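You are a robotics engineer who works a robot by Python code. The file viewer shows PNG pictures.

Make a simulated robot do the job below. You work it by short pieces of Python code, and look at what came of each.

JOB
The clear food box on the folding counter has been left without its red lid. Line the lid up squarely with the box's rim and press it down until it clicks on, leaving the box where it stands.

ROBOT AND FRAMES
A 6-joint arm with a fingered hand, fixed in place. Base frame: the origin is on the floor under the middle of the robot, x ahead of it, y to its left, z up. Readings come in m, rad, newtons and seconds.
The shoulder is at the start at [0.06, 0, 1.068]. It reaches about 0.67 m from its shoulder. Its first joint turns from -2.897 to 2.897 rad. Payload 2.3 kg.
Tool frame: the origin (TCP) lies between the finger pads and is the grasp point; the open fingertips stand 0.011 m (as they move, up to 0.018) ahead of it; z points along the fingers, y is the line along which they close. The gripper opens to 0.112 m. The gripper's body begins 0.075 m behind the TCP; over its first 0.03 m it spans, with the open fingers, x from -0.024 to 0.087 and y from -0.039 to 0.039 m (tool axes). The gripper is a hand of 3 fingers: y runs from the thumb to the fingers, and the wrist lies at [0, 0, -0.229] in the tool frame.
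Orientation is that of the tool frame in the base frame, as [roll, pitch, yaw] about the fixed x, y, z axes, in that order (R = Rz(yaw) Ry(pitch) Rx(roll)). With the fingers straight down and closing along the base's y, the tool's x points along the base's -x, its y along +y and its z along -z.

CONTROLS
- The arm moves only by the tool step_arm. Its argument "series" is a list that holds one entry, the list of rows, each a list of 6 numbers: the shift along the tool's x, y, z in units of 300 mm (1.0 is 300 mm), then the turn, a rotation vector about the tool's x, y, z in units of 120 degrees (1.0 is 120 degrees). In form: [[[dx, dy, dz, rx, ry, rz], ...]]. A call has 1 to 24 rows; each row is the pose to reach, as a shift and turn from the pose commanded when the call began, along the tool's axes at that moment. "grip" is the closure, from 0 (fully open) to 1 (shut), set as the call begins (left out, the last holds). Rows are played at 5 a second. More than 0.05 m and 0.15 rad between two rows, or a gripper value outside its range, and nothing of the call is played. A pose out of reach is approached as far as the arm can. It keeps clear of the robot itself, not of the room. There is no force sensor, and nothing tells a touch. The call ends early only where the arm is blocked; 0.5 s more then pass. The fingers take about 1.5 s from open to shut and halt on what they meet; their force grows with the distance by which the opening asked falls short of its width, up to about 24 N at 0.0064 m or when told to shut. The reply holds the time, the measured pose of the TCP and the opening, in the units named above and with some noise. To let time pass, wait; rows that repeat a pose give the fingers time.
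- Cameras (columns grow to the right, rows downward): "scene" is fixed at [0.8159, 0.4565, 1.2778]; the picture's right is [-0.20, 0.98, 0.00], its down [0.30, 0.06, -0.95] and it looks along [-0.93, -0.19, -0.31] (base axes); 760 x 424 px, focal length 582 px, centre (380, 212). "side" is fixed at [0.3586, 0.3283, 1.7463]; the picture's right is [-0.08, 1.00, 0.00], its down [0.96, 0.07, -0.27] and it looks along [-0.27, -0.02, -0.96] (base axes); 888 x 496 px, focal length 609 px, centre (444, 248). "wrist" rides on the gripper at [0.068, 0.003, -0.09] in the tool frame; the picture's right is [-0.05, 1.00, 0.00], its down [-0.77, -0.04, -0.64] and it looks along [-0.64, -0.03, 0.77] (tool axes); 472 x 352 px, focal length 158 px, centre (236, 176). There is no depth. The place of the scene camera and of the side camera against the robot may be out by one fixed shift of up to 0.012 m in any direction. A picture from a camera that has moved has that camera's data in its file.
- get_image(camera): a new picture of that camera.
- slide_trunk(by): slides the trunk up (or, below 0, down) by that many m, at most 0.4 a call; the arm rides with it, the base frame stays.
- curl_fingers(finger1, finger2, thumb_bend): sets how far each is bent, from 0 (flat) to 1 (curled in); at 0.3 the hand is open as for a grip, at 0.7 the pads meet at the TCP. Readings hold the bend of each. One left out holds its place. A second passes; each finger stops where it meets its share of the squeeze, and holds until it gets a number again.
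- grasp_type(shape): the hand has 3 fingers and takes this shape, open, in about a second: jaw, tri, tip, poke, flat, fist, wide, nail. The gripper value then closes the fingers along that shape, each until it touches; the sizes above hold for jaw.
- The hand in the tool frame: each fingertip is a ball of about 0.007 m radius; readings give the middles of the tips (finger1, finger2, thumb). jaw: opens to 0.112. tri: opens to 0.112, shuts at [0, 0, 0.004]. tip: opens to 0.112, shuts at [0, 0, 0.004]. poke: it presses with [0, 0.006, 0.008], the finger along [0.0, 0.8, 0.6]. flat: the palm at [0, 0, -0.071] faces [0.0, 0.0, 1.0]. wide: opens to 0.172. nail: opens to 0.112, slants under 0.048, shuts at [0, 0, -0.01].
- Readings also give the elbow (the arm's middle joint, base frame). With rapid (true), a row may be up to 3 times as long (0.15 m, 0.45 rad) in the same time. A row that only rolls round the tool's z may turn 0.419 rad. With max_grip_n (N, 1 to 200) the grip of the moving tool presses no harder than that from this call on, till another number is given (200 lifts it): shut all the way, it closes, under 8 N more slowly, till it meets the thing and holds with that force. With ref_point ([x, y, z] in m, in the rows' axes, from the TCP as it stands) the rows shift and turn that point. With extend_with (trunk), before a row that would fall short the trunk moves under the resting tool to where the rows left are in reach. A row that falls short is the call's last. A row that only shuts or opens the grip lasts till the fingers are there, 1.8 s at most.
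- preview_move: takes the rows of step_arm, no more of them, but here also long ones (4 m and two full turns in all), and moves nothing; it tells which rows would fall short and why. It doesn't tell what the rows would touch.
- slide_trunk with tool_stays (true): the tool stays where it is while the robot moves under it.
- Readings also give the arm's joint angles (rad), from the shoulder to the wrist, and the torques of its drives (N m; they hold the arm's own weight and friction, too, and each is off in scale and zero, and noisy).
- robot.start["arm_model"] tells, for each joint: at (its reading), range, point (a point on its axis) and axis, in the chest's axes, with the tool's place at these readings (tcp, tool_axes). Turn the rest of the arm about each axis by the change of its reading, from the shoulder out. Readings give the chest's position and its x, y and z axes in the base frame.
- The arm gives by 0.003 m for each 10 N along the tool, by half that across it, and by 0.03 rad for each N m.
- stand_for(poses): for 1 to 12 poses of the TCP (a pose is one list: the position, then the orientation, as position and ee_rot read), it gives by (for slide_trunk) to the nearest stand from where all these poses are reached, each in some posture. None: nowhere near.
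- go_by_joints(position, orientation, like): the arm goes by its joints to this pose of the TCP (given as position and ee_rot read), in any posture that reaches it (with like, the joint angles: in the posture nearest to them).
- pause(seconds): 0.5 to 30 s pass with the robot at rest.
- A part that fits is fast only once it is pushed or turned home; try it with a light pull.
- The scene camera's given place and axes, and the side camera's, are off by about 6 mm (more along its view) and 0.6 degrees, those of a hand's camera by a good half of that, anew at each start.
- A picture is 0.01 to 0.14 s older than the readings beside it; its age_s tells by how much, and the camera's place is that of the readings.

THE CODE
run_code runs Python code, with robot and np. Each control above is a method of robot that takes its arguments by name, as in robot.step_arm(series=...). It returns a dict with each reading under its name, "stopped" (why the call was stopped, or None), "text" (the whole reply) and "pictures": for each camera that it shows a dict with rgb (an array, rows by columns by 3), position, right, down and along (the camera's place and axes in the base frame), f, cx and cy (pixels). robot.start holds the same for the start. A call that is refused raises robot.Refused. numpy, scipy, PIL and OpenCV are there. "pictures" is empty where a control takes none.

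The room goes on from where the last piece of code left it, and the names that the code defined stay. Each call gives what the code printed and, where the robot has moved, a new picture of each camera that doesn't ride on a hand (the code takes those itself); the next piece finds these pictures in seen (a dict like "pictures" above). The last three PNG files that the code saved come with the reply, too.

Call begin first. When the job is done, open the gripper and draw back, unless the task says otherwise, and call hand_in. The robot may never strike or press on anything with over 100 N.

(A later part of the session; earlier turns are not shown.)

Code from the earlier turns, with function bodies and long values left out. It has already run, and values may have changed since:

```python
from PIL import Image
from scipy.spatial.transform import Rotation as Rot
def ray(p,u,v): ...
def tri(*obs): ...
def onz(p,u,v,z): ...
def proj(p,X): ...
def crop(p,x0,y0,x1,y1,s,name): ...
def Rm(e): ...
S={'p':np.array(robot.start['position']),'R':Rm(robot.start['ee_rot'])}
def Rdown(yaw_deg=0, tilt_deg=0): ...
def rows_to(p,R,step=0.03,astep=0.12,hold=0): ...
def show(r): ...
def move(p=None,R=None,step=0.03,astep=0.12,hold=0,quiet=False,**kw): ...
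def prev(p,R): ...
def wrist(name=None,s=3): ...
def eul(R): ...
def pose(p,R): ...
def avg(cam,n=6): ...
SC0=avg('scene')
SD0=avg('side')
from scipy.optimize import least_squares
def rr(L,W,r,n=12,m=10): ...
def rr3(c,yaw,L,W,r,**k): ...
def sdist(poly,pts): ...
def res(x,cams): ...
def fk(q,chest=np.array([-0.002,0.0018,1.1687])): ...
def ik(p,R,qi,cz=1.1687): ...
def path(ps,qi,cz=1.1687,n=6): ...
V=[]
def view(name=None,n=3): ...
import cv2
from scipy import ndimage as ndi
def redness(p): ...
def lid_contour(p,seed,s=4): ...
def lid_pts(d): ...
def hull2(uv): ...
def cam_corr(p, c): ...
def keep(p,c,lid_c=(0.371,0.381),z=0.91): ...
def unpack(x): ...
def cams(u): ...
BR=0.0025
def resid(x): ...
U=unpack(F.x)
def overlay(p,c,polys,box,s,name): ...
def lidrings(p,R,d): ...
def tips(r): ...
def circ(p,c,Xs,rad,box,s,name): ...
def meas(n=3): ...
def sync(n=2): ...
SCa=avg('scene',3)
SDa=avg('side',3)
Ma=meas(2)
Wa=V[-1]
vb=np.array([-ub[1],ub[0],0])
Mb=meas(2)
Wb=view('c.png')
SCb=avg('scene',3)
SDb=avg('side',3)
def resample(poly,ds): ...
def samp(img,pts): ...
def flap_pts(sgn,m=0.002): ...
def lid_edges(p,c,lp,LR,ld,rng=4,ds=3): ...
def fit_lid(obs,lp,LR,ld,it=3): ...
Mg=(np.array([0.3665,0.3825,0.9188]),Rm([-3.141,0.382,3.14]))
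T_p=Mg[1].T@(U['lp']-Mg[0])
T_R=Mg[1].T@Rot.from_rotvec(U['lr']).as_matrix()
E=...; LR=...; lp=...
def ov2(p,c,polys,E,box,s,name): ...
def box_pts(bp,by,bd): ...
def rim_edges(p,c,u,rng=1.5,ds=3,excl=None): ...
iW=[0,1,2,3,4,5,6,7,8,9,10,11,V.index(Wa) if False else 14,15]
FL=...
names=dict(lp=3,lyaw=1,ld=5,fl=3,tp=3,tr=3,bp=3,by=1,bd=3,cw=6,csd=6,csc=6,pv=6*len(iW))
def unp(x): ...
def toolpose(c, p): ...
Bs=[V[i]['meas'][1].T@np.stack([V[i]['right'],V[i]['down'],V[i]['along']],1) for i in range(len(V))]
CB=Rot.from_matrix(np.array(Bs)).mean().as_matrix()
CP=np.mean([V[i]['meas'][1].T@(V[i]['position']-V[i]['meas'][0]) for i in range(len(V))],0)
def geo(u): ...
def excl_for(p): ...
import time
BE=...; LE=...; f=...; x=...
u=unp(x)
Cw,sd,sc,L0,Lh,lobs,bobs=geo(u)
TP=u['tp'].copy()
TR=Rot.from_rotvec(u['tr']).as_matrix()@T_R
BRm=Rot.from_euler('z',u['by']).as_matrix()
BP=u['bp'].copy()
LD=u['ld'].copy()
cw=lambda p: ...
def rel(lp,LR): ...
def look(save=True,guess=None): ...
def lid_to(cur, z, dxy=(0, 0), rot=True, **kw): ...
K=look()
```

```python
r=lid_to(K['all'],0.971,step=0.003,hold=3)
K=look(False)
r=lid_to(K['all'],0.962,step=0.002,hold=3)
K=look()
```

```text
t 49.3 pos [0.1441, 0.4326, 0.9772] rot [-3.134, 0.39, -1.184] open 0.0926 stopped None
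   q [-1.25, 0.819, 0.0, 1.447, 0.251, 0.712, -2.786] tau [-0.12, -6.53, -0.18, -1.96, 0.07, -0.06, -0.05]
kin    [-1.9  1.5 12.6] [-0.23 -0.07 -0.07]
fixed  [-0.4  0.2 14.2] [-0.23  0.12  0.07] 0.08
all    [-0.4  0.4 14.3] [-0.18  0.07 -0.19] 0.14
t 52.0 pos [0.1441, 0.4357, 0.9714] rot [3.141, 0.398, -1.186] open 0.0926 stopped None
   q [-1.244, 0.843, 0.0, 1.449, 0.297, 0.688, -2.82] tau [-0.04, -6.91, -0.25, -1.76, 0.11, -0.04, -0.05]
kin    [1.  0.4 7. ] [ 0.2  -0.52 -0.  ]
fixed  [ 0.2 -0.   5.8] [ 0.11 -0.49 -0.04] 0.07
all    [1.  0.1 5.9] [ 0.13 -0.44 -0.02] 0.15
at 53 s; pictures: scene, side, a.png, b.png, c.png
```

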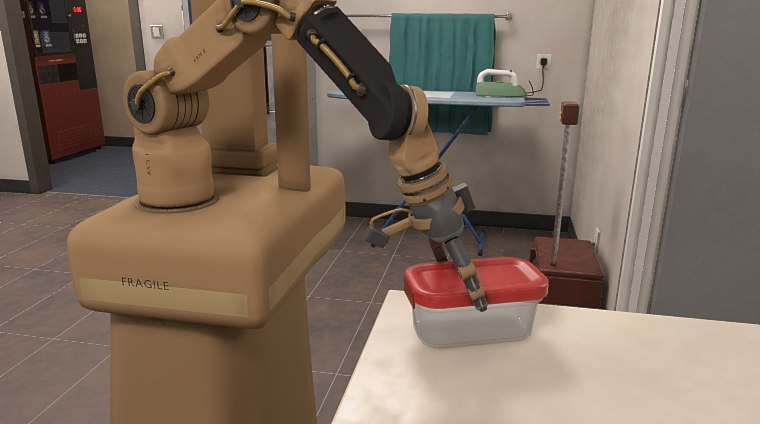

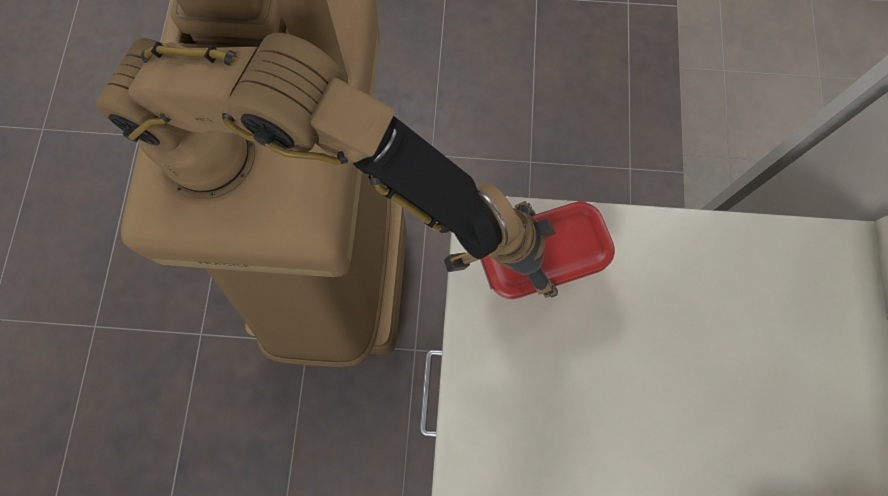

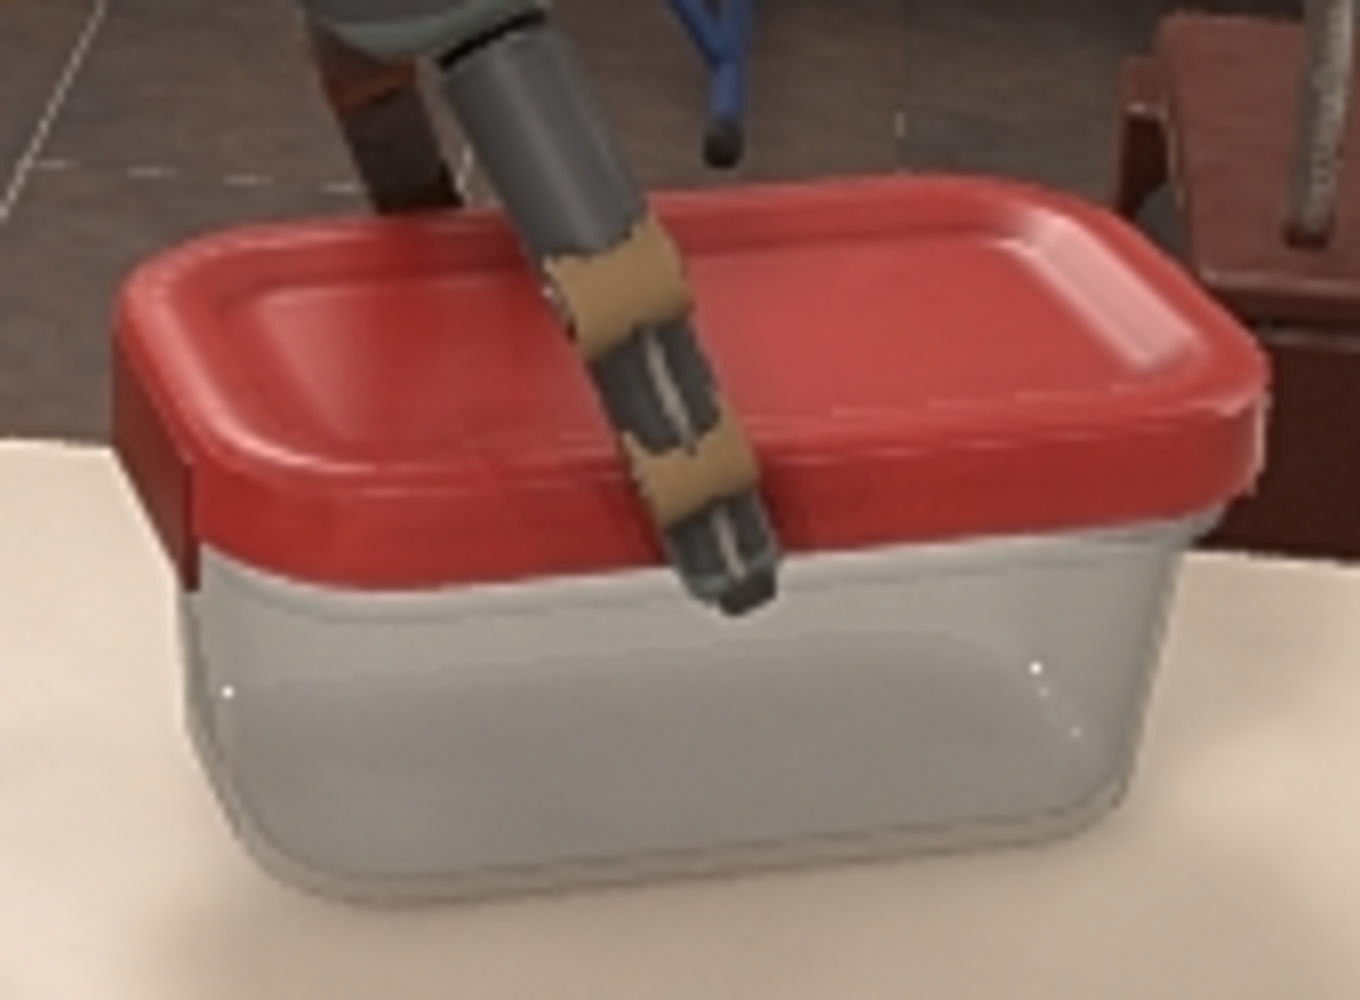

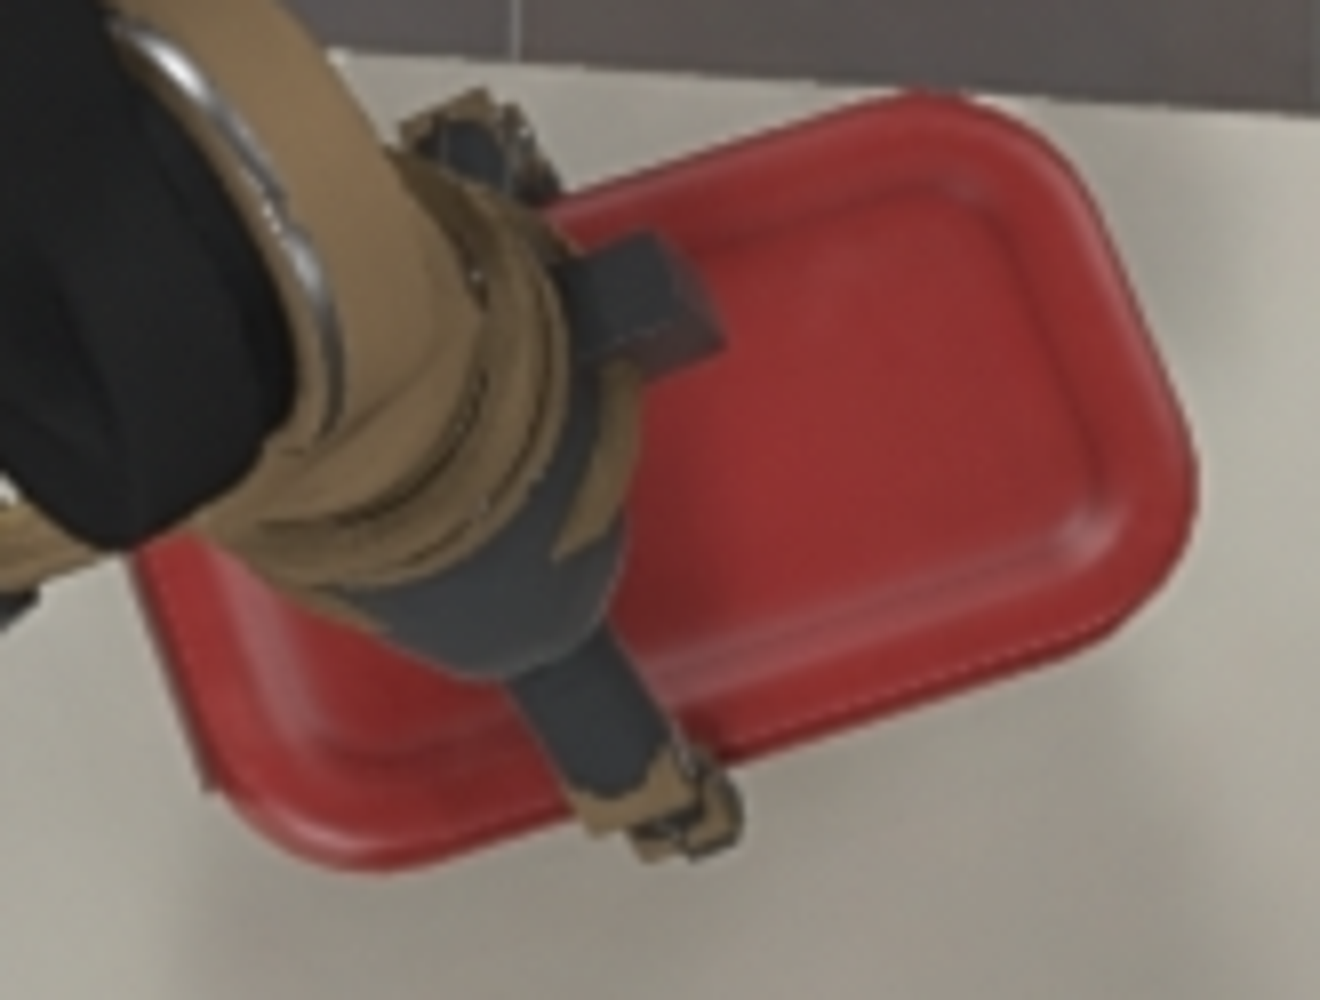

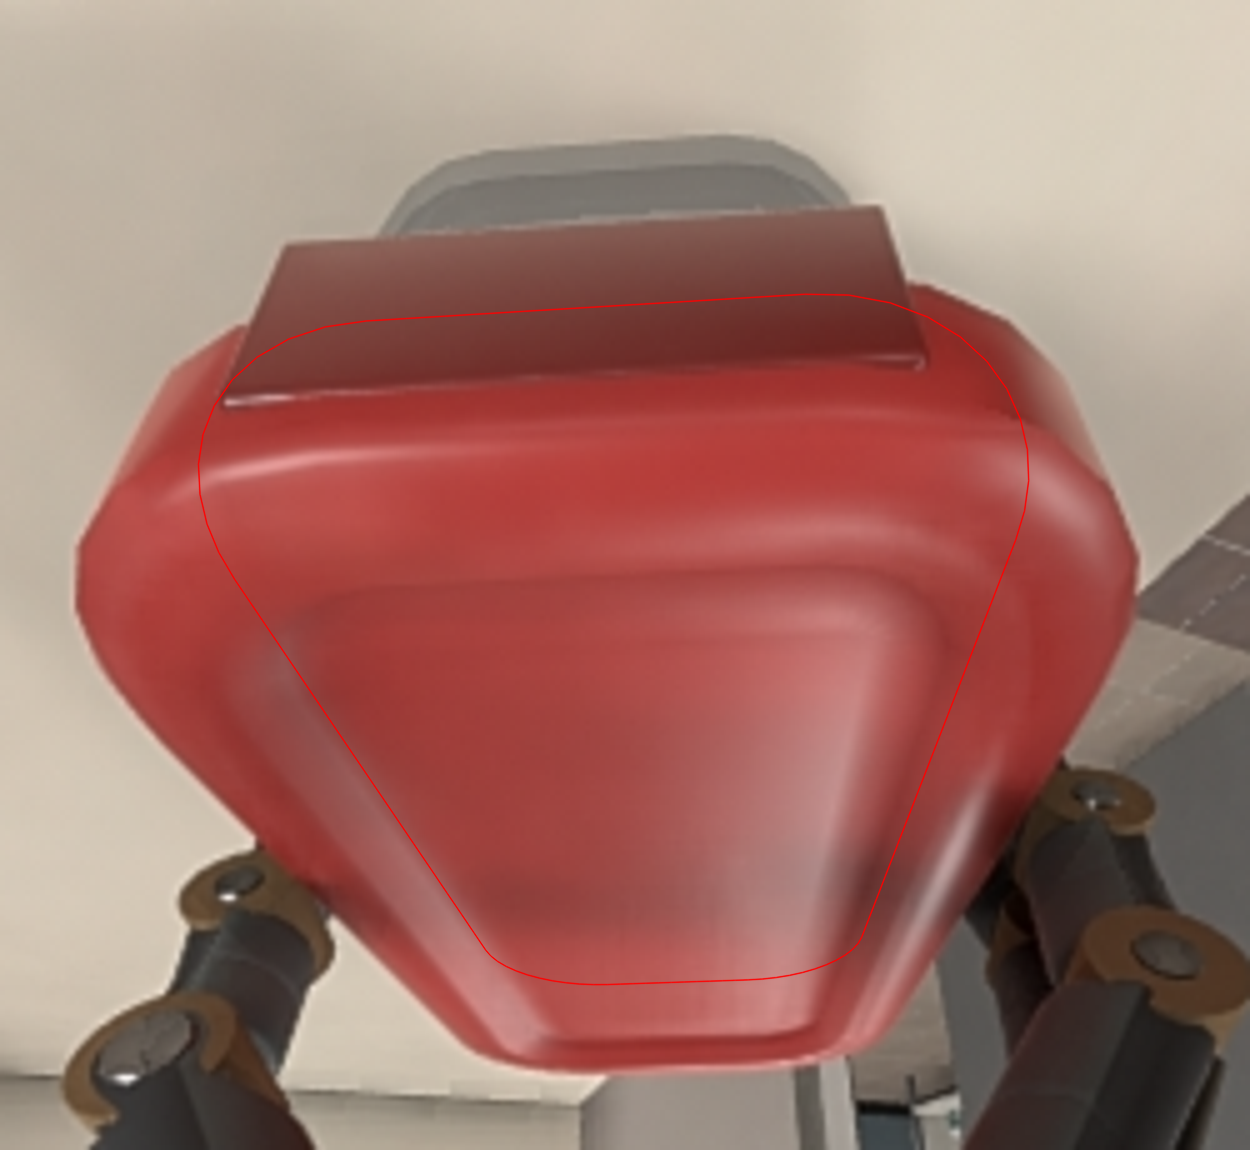

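```python
def force(r,base):
    return (r['joint torques'][1]-base)/np.hypot(r['position'][0]-0.06,r['position'][1])
def quick(guess):
    a=avg('scene',1);b=avg('side',1)
    lp,LR,E,fun=fit_lid([(a,sc),(b,sd)],*guess,LD);return (lp,LR),a,b
cur=K['fixed']
S_R=Rot.from_rotvec(vb*np.radians(0.25)).as_matrix()@S['R']
z0=S['p'][2];zl0=(cur[0][2]-BP[2])*1000
for k in range(1,11):
    r=move(S['p']+[0,0,-0.002],S_R,hold=1,quiet=True)
    cur,a,b=quick(cur)
    fz=force(r,-6.85)
    print(k,'cmd %.1f'%(zl0+(S['p'][2]-z0)*1000),'tcp',r['position'],'lid',*rel(*cur),'F~%.1f'%fz,r['joint torques'],r['opening'])
    if fz>5 or r['stopped']: break
crop(a,390,235,560,360,8,'a.png');crop(b,465,190,630,315,8,'b.png');view('c.png');
```

```text
1 cmd 3.8 tcp [0.1441, 0.434, 0.9678] lid [-0.6 -0.1  3.9] [ 0.22  0.14 -0.01] F~-0.1 [-0.42, -6.88, -0.22, -1.54, 0.19, -0.14, -0.01] 0.0926
2 cmd 1.8 tcp [0.1441, 0.435, 0.9664] lid [-0.6 -0.2  2. ] [ 0.16  0.06 -0.07] F~-0.9 [-0.28, -7.23, -0.25, -1.62, 0.16, -0.11, -0.08] 0.0922
3 cmd -0.2 tcp [0.1444, 0.4347, 0.9639] lid [-0.6 -0.2  0.1] [ 0.18  0.06 -0.08] F~-0.6 [-0.2, -7.12, -0.2, -1.61, 0.15, -0.14, -0.09] 0.0922
4 cmd -2.2 tcp [0.1449, 0.4345, 0.9629] lid [-0.6 -0.1 -1.9] [ 0.16  0.03 -0.13] F~-0.6 [-0.29, -7.1, -0.28, -1.6, 0.16, -0.11, -0.08] 0.0922
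5 cmd -4.2 tcp [0.1456, 0.4347, 0.9592] lid [-0.3 -0.4 -4.6] [ 0.2   0.07 -0.1 ] F~-0.7 [-0.04, -7.17, -0.23, -1.59, 0.13, -0.12, -0.08] 0.0922
6 cmd -6.2 tcp [0.1437, 0.4345, 0.9579] lid [-0.7  0.1 -5.9] [ 0.16 -0.06 -0.1 ] F~0.6 [-0.12, -6.6, -0.22, -1.74, 0.11, -0.05, -0.07] 0.0922
7 cmd -8.2 tcp [0.1438, 0.4347, 0.9574] lid [-0.7  0.  -5.9] [ 0.23 -0.05 -0.06] F~4.5 [0.2, -4.87, -0.26, -1.33, -0.15, -0.12, -0.03] 0.0921
8 cmd -10.2 tcp [0.1441, 0.4337, 0.9574] lid [-0.7  0.  -6. ] [ 0.21 -0.08 -0.1 ] F~8.2 [0.34, -3.22, -0.27, -0.47, -0.34, -0.02, -0.03] 0.0922
at 57 s; pictures: scene, side, a.png, b.png, c.png
```

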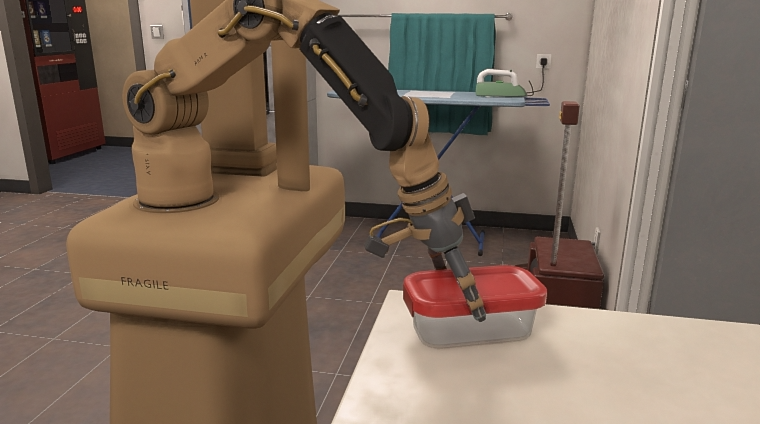

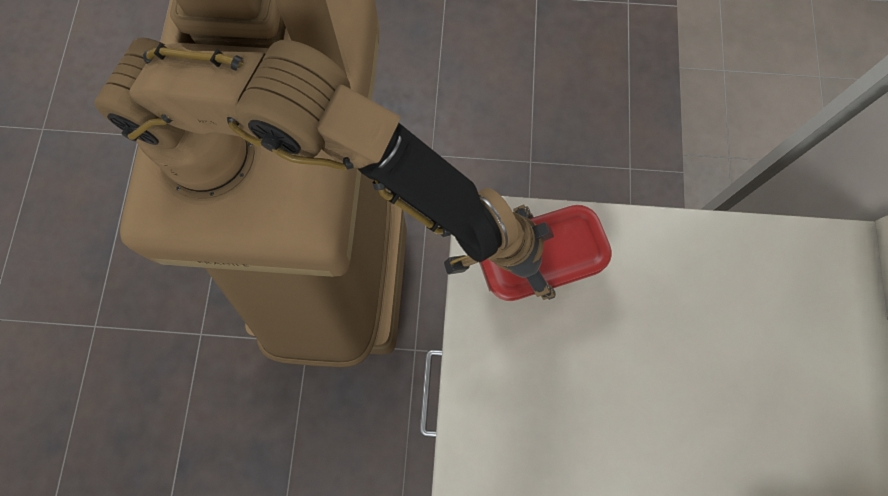

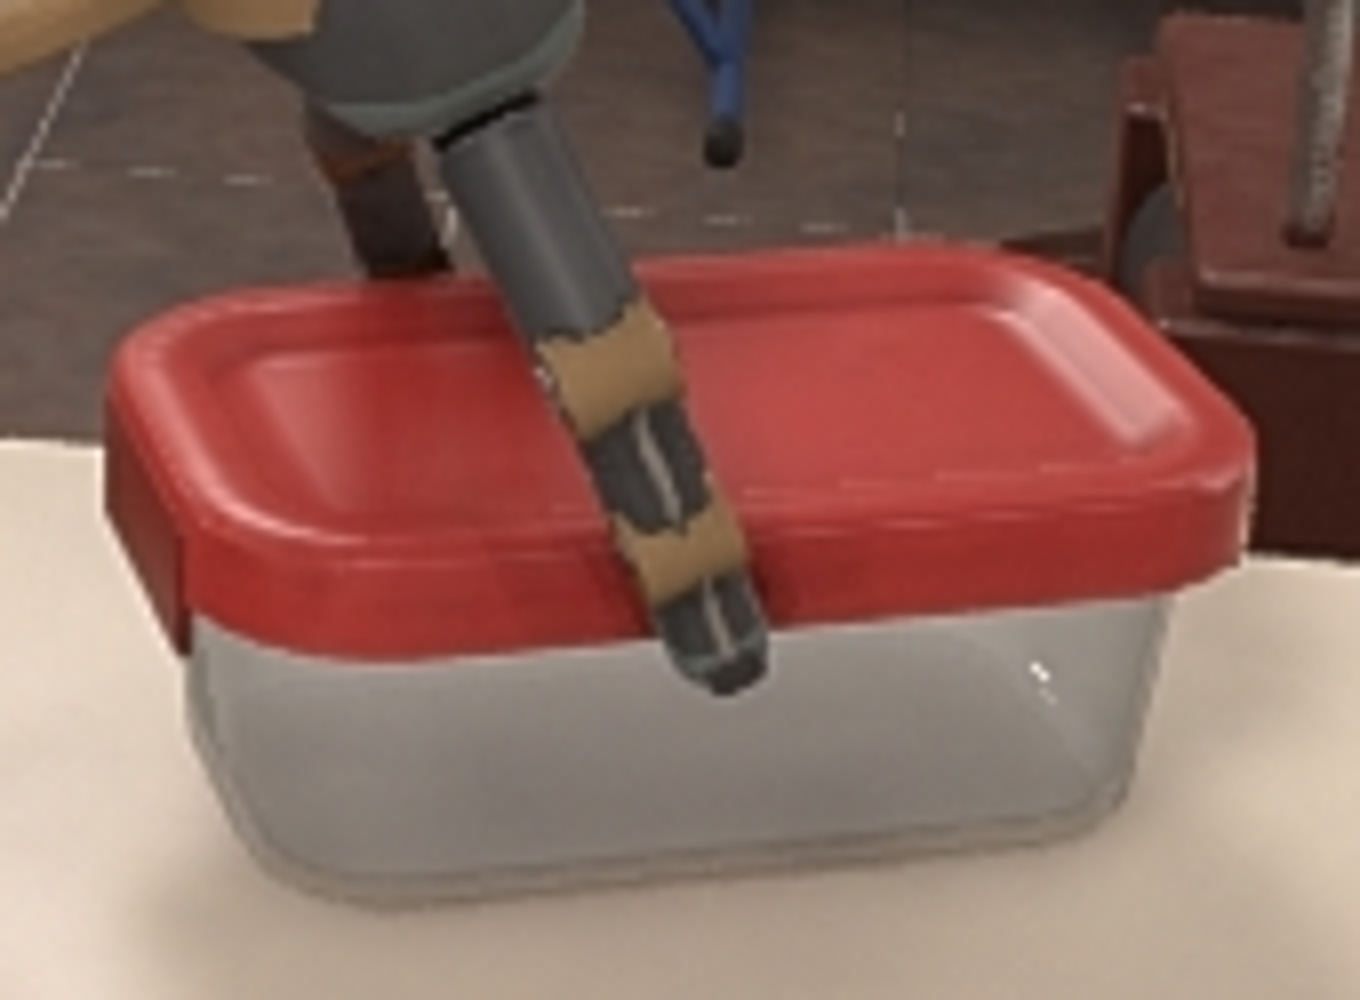

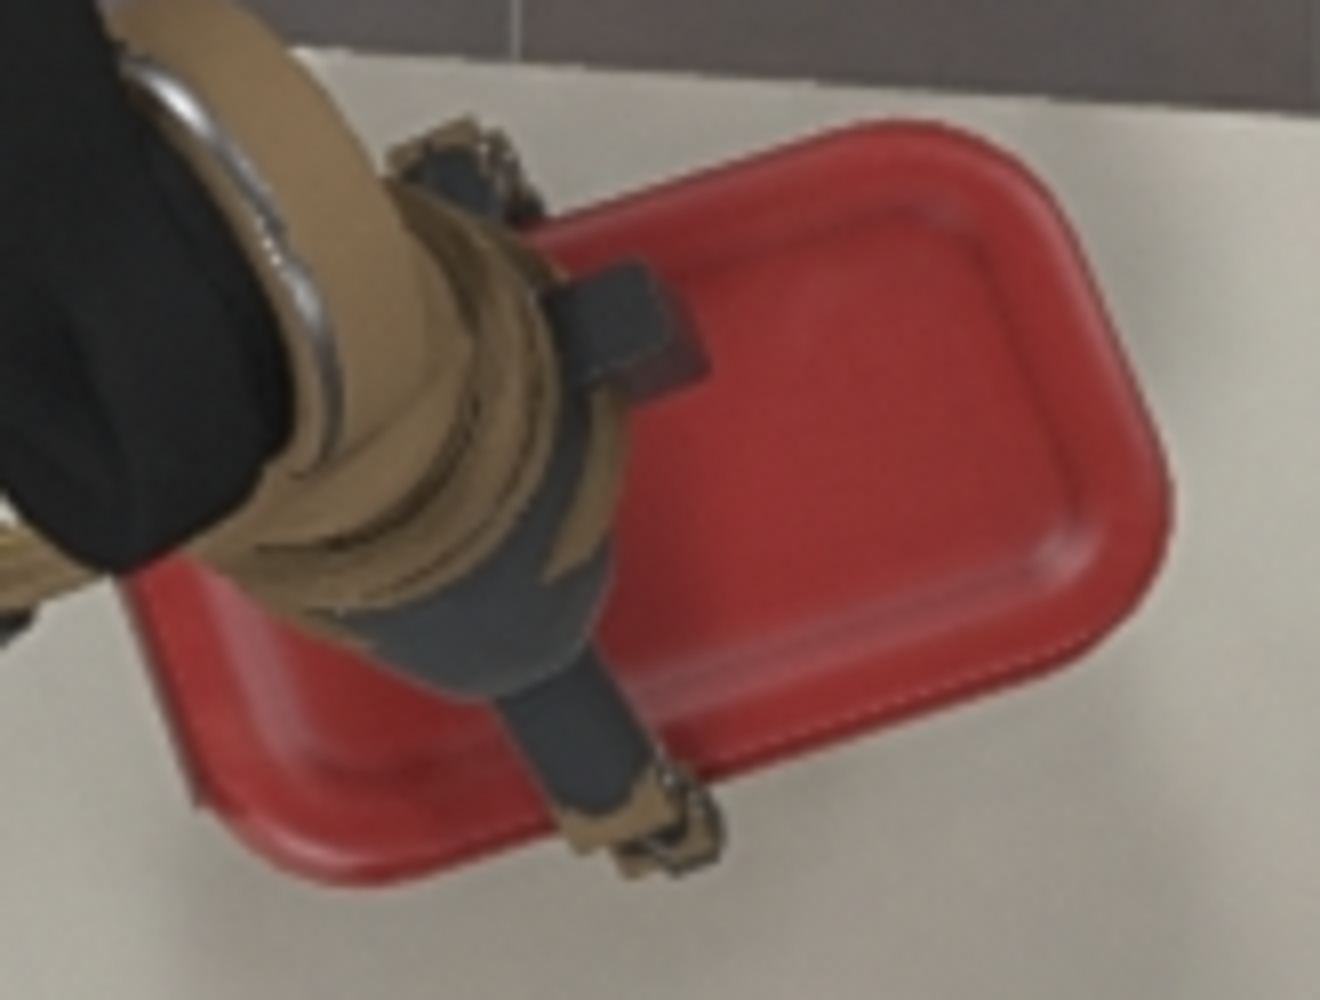

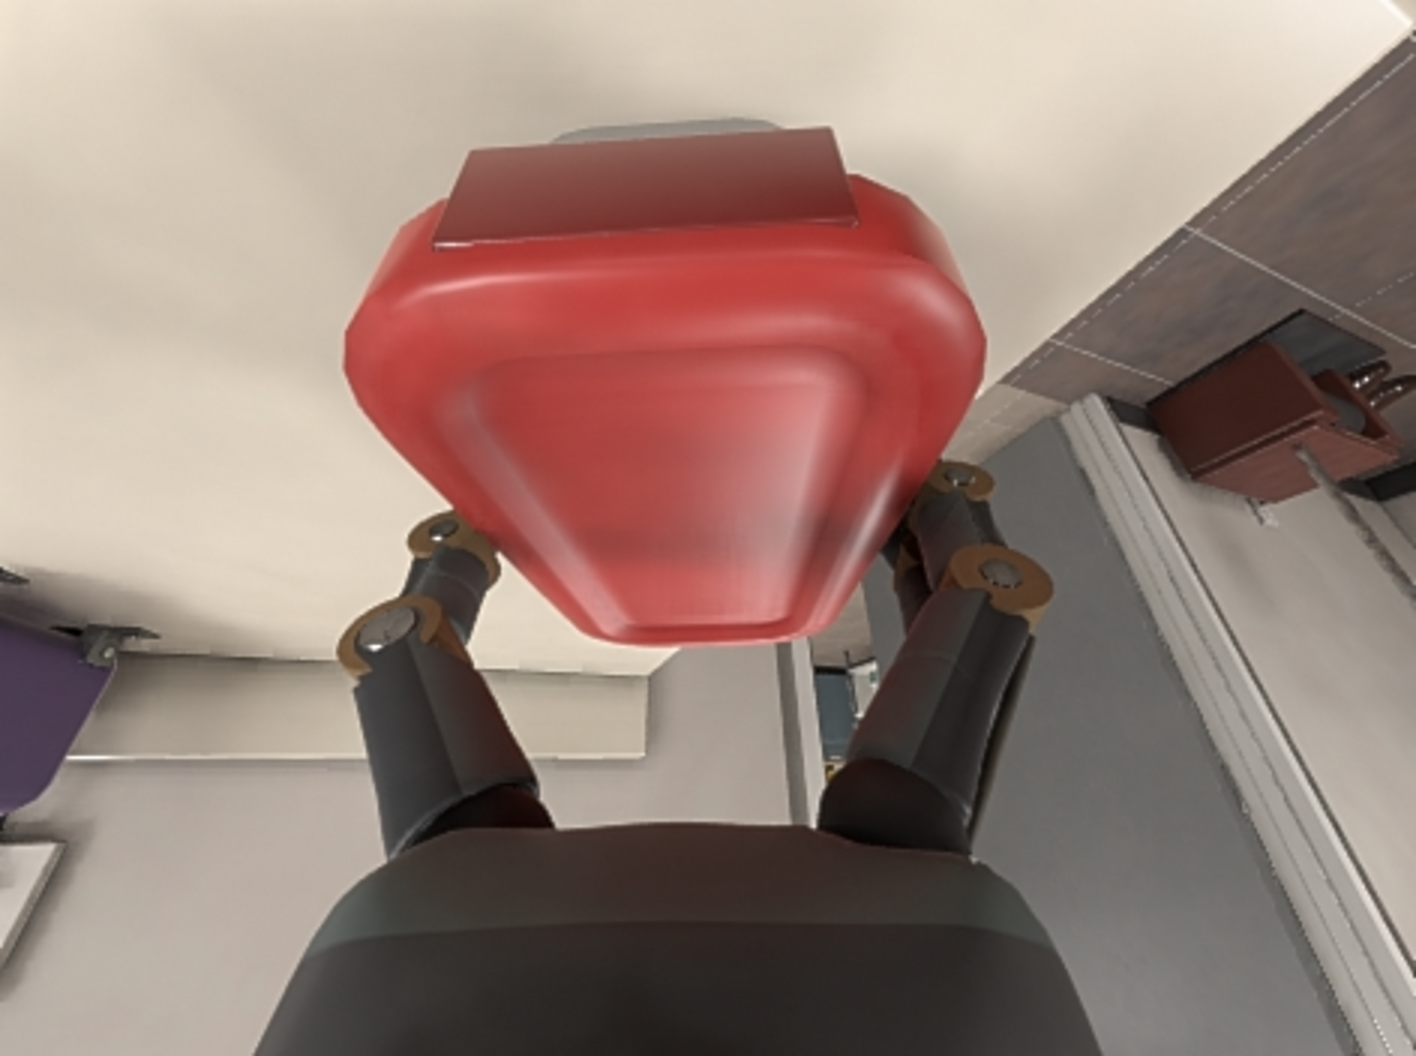

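```python
r=move(S['p']+[0,0,0.004],hold=1)
r=move(hold=5,grip=0.0)
cur,a,b=quick(cur);print('lid',*rel(*cur))
r=move(S['p']+[0,0,0.06],step=0.01,hold=1)
cur,a,b=quick(cur);print('lid',*rel(*cur))
r=robot.grasp_type(shape='fist');print(r['text'])
RF=Rdown(112.2,-8)
print(prev([BP[0],BP[1],1.0],RF));print(prev([BP[0],BP[1],0.94],RF))
SCr=avg('scene',4);SDr=avg('side',4)
crop(SCr,370,190,560,360,7,'a.png');view('c.png');
```

```text
t 58.0 pos [0.1444, 0.4344, 0.9587] rot [3.139, 0.387, -1.186] open 0.0922 stopped None
   q [-1.246, 0.878, 0.0, 1.435, 0.3, 0.672, -2.819] tau [0.24, -6.53, -0.29, -1.5, 0.12, -0.16, -0.09]
t 60.3 pos [0.1445, 0.4343, 0.9588] rot [3.139, 0.389, -1.187] open 0.1112 stopped None
   q [-1.246, 0.878, 0.0, 1.436, 0.302, 0.67, -2.819] tau [-0.16, -6.72, -0.31, -1.72, 0.09, -0.06, -0.05]
lid [-0.3 -0.2 -5.9] [ 0.26 -0.06 -0.15]
t 62.0 pos [0.1443, 0.4351, 1.0195] rot [3.141, 0.389, -1.187] open 0.1112 stopped None
   q [-1.246, 0.737, 0.0, 1.395, 0.148, 0.866, -2.751] tau [-0.27, -6.68, -0.2, -1.65, 0.1, -0.05, -0.03]
lid [-0.2 -0.2 -5.9] [ 0.25 -0.05 -0.14]
clock: 63.6
position: [0.1442, 0.4349, 1.0193]
ee_rot: [3.139, 0.389, -1.187]
opening: 0.0001
shape: fist
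bend: [1.0, 1.0, 0.96]
fingertips: [[0.0104, -0.0301, -0.0741], [-0.0101, -0.031, -0.0748], [0.0001, 0.0114, -0.0045]]
joint angles: [-1.246, 0.737, 0.0, 1.395, 0.15, 0.866, -2.751]
joint torques: [-0.12, -6.22, -0.21, -2.01, 0.1, -0.1, -0.05]
elbow: [0.1143, 0.1666, 1.3201]
trunk travel left (down, up): [-0.523, 0.067]
chest position: [-0.0012, 0.0021, 1.1698]
chest axes: [[1.0, 0.0, 0.0009], [0.0, 1.0, -0.0024], [-0.0009, 0.0024, 1.0]]
every row is in reach
fingertips at the last pose, as now bent (base frame): [[0.177, 0.439, 1.073], [0.171, 0.458, 1.077], [0.131, 0.442, 1.006]]
every row is in reach
fingertips at the last pose, as now bent (base frame): [[0.177, 0.439, 1.013], [0.17, 0.458, 1.017], [0.131, 0.442, 0.946]]
at 64 s; pictures: scene, side, a.png, c.png
```

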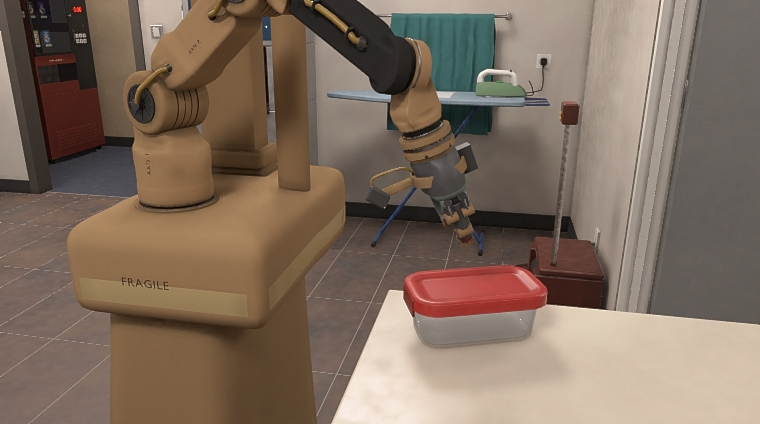

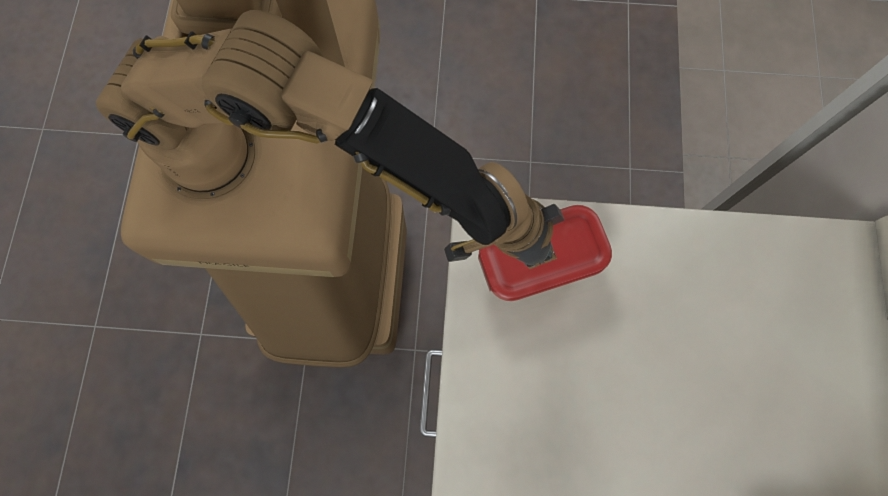

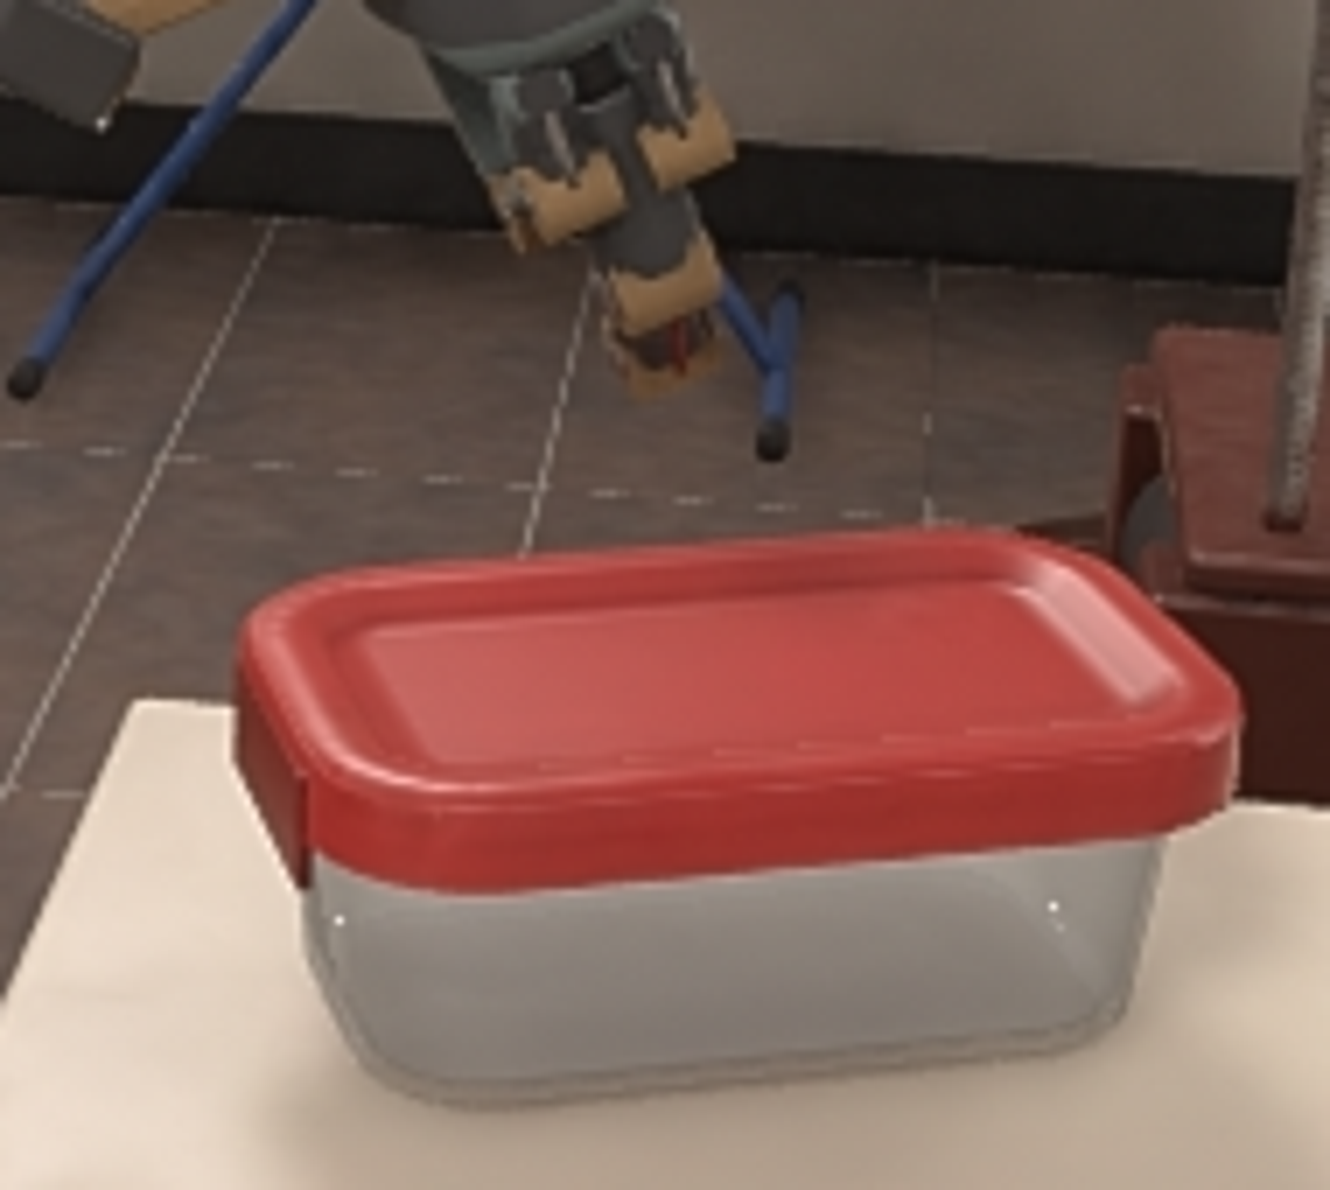

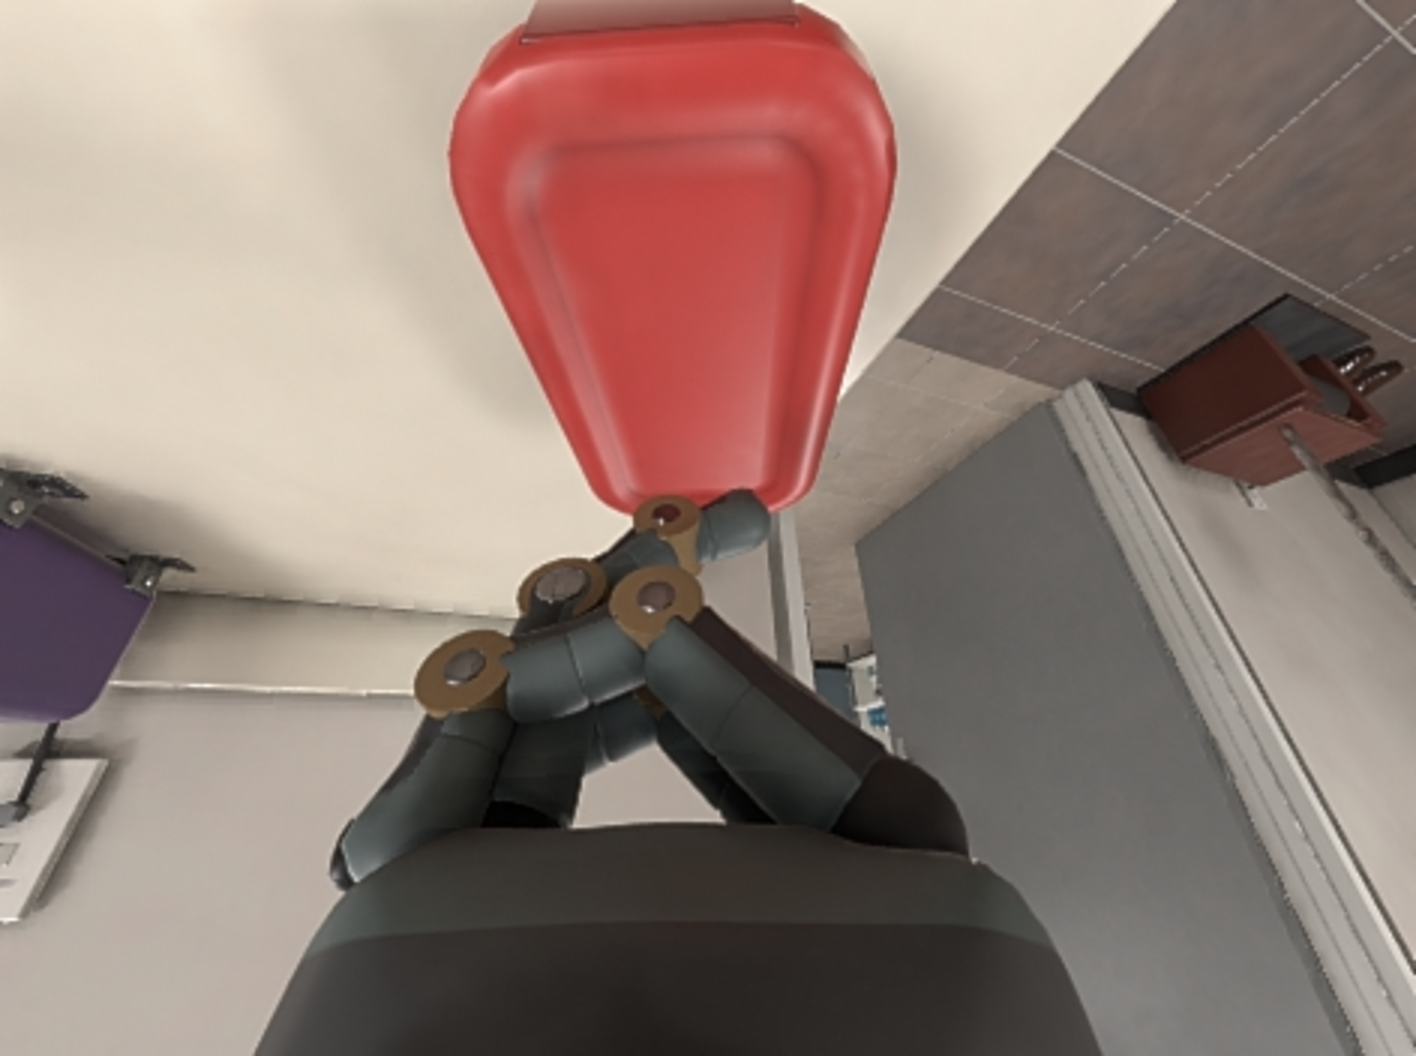

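```python
ub=BRm[:,0];vb=BRm[:,1]
pc=BP-0.005*vb;pc[2]=0.985
r=move(pc,RF,step=0.01,astep=0.06,hold=2)
r=move(S['p']+[0,0,-0.009],step=0.003,hold=1)
base=np.mean([r['joint torques'][1]]+[robot.pause(seconds=0.5)['joint torques'][1] for i in range(3)]);print(base)
for k in range(1,22):
    r=move(S['p']+[0,0,-0.002],hold=1,quiet=True)
    cur,a,b=quick(cur)
    fz=force(r,base)
    print(k,'cmd %.4f'%S['p'][2],'tcp',r['position'],'lid',*rel(*cur),'F~%.1f'%fz,r['fingertips'][2])
    if fz>25 or r['stopped']: break
crop(a,390,215,560,360,8,'a.png');view('c.png');
```

```text
t 65.2 pos [0.1469, 0.4485, 0.9861] rot [3.137, 0.139, -1.187] open 0.0001 stopped None
   q [-1.333, 1.105, 0.0, 0.754, -0.3, 1.386, -2.62] tau [0.19, -7.2, -0.25, -2.04, -0.04, -0.01, -0.08]
t 66.5 pos [0.1462, 0.4483, 0.9774] rot [3.137, 0.141, -1.187] open 0.0001 stopped None
   q [-1.333, 1.11, 0.0, 0.785, -0.281, 1.34, -2.608] tau [-0.11, -7.66, -0.23, -1.89, 0.04, -0.02, -0.03]
-7.49
1 cmd 0.9740 tcp [0.1462, 0.4483, 0.9748] lid [-0.2 -0.2 -5.9] [ 0.32 -0.08 -0.1 ] F~0.0 [0.0, 0.0108, -0.0067]
2 cmd 0.9720 tcp [0.1462, 0.449, 0.9724] lid [-0.2 -0.2 -5.9] [ 0.33 -0.05 -0.05] F~0.5 [0.0, 0.0108, -0.0067]
3 cmd 0.9700 tcp [0.1449, 0.4495, 0.9714] lid [-0.2 -0.2 -5.9] [ 0.33 -0.05 -0.07] F~0.3 [0.0, 0.0108, -0.0067]
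4 cmd 0.9680 tcp [0.1462, 0.4487, 0.9685] lid [-0.2 -0.2 -5.9] [ 0.33 -0.05 -0.06] F~-0.2 [0.0, 0.0108, -0.0067]
5 cmd 0.9660 tcp [0.1464, 0.4494, 0.968] lid [-0.2 -0.2 -5.9] [ 0.33 -0.07 -0.08] F~0.2 [0.0, 0.0108, -0.0067]
6 cmd 0.9640 tcp [0.1462, 0.4489, 0.9655] lid [-0.2 -0.2 -5.9] [ 0.33 -0.05 -0.05] F~-0.1 [0.0, 0.0108, -0.0067]
7 cmd 0.9620 tcp [0.1463, 0.4493, 0.9639] lid [-0.2 -0.2 -5.9] [ 0.32 -0.05 -0.04] F~-0.2 [0.0, 0.0108, -0.0067]
8 cmd 0.9600 tcp [0.1462, 0.4477, 0.9632] lid [-0.2 -0.4 -5.9] [ 0.33 -0.05 -0.05] F~4.7 [0.0006, 0.0106, -0.0079]
9 cmd 0.9580 tcp [0.1453, 0.4479, 0.9629] lid [-0.5 -1.6 -5.9] [ 0.33 -0.04  0.02] F~11.0 [0.0003, 0.0073, -0.0071]
10 cmd 0.9560 tcp [0.1452, 0.4479, 0.9631] lid [-0.5 -1.7 -6. ] [ 0.32 -0.04 -0.  ] F~15.4 [0.0003, 0.0073, -0.0071]
11 cmd 0.9540 tcp [0.1454, 0.4479, 0.9631] lid [-0.5 -1.7 -6. ] [ 0.32 -0.02  0.04] F~21.4 [0.0003, 0.0073, -0.0071]
12 cmd 0.9520 tcp [0.1451, 0.4477, 0.9634] lid [-0.6 -1.7 -6. ] [ 0.32 -0.03  0.01] F~26.4 [0.0005, 0.0066, -0.0065]
at 76 s; pictures: scene, side, a.png, c.png
```

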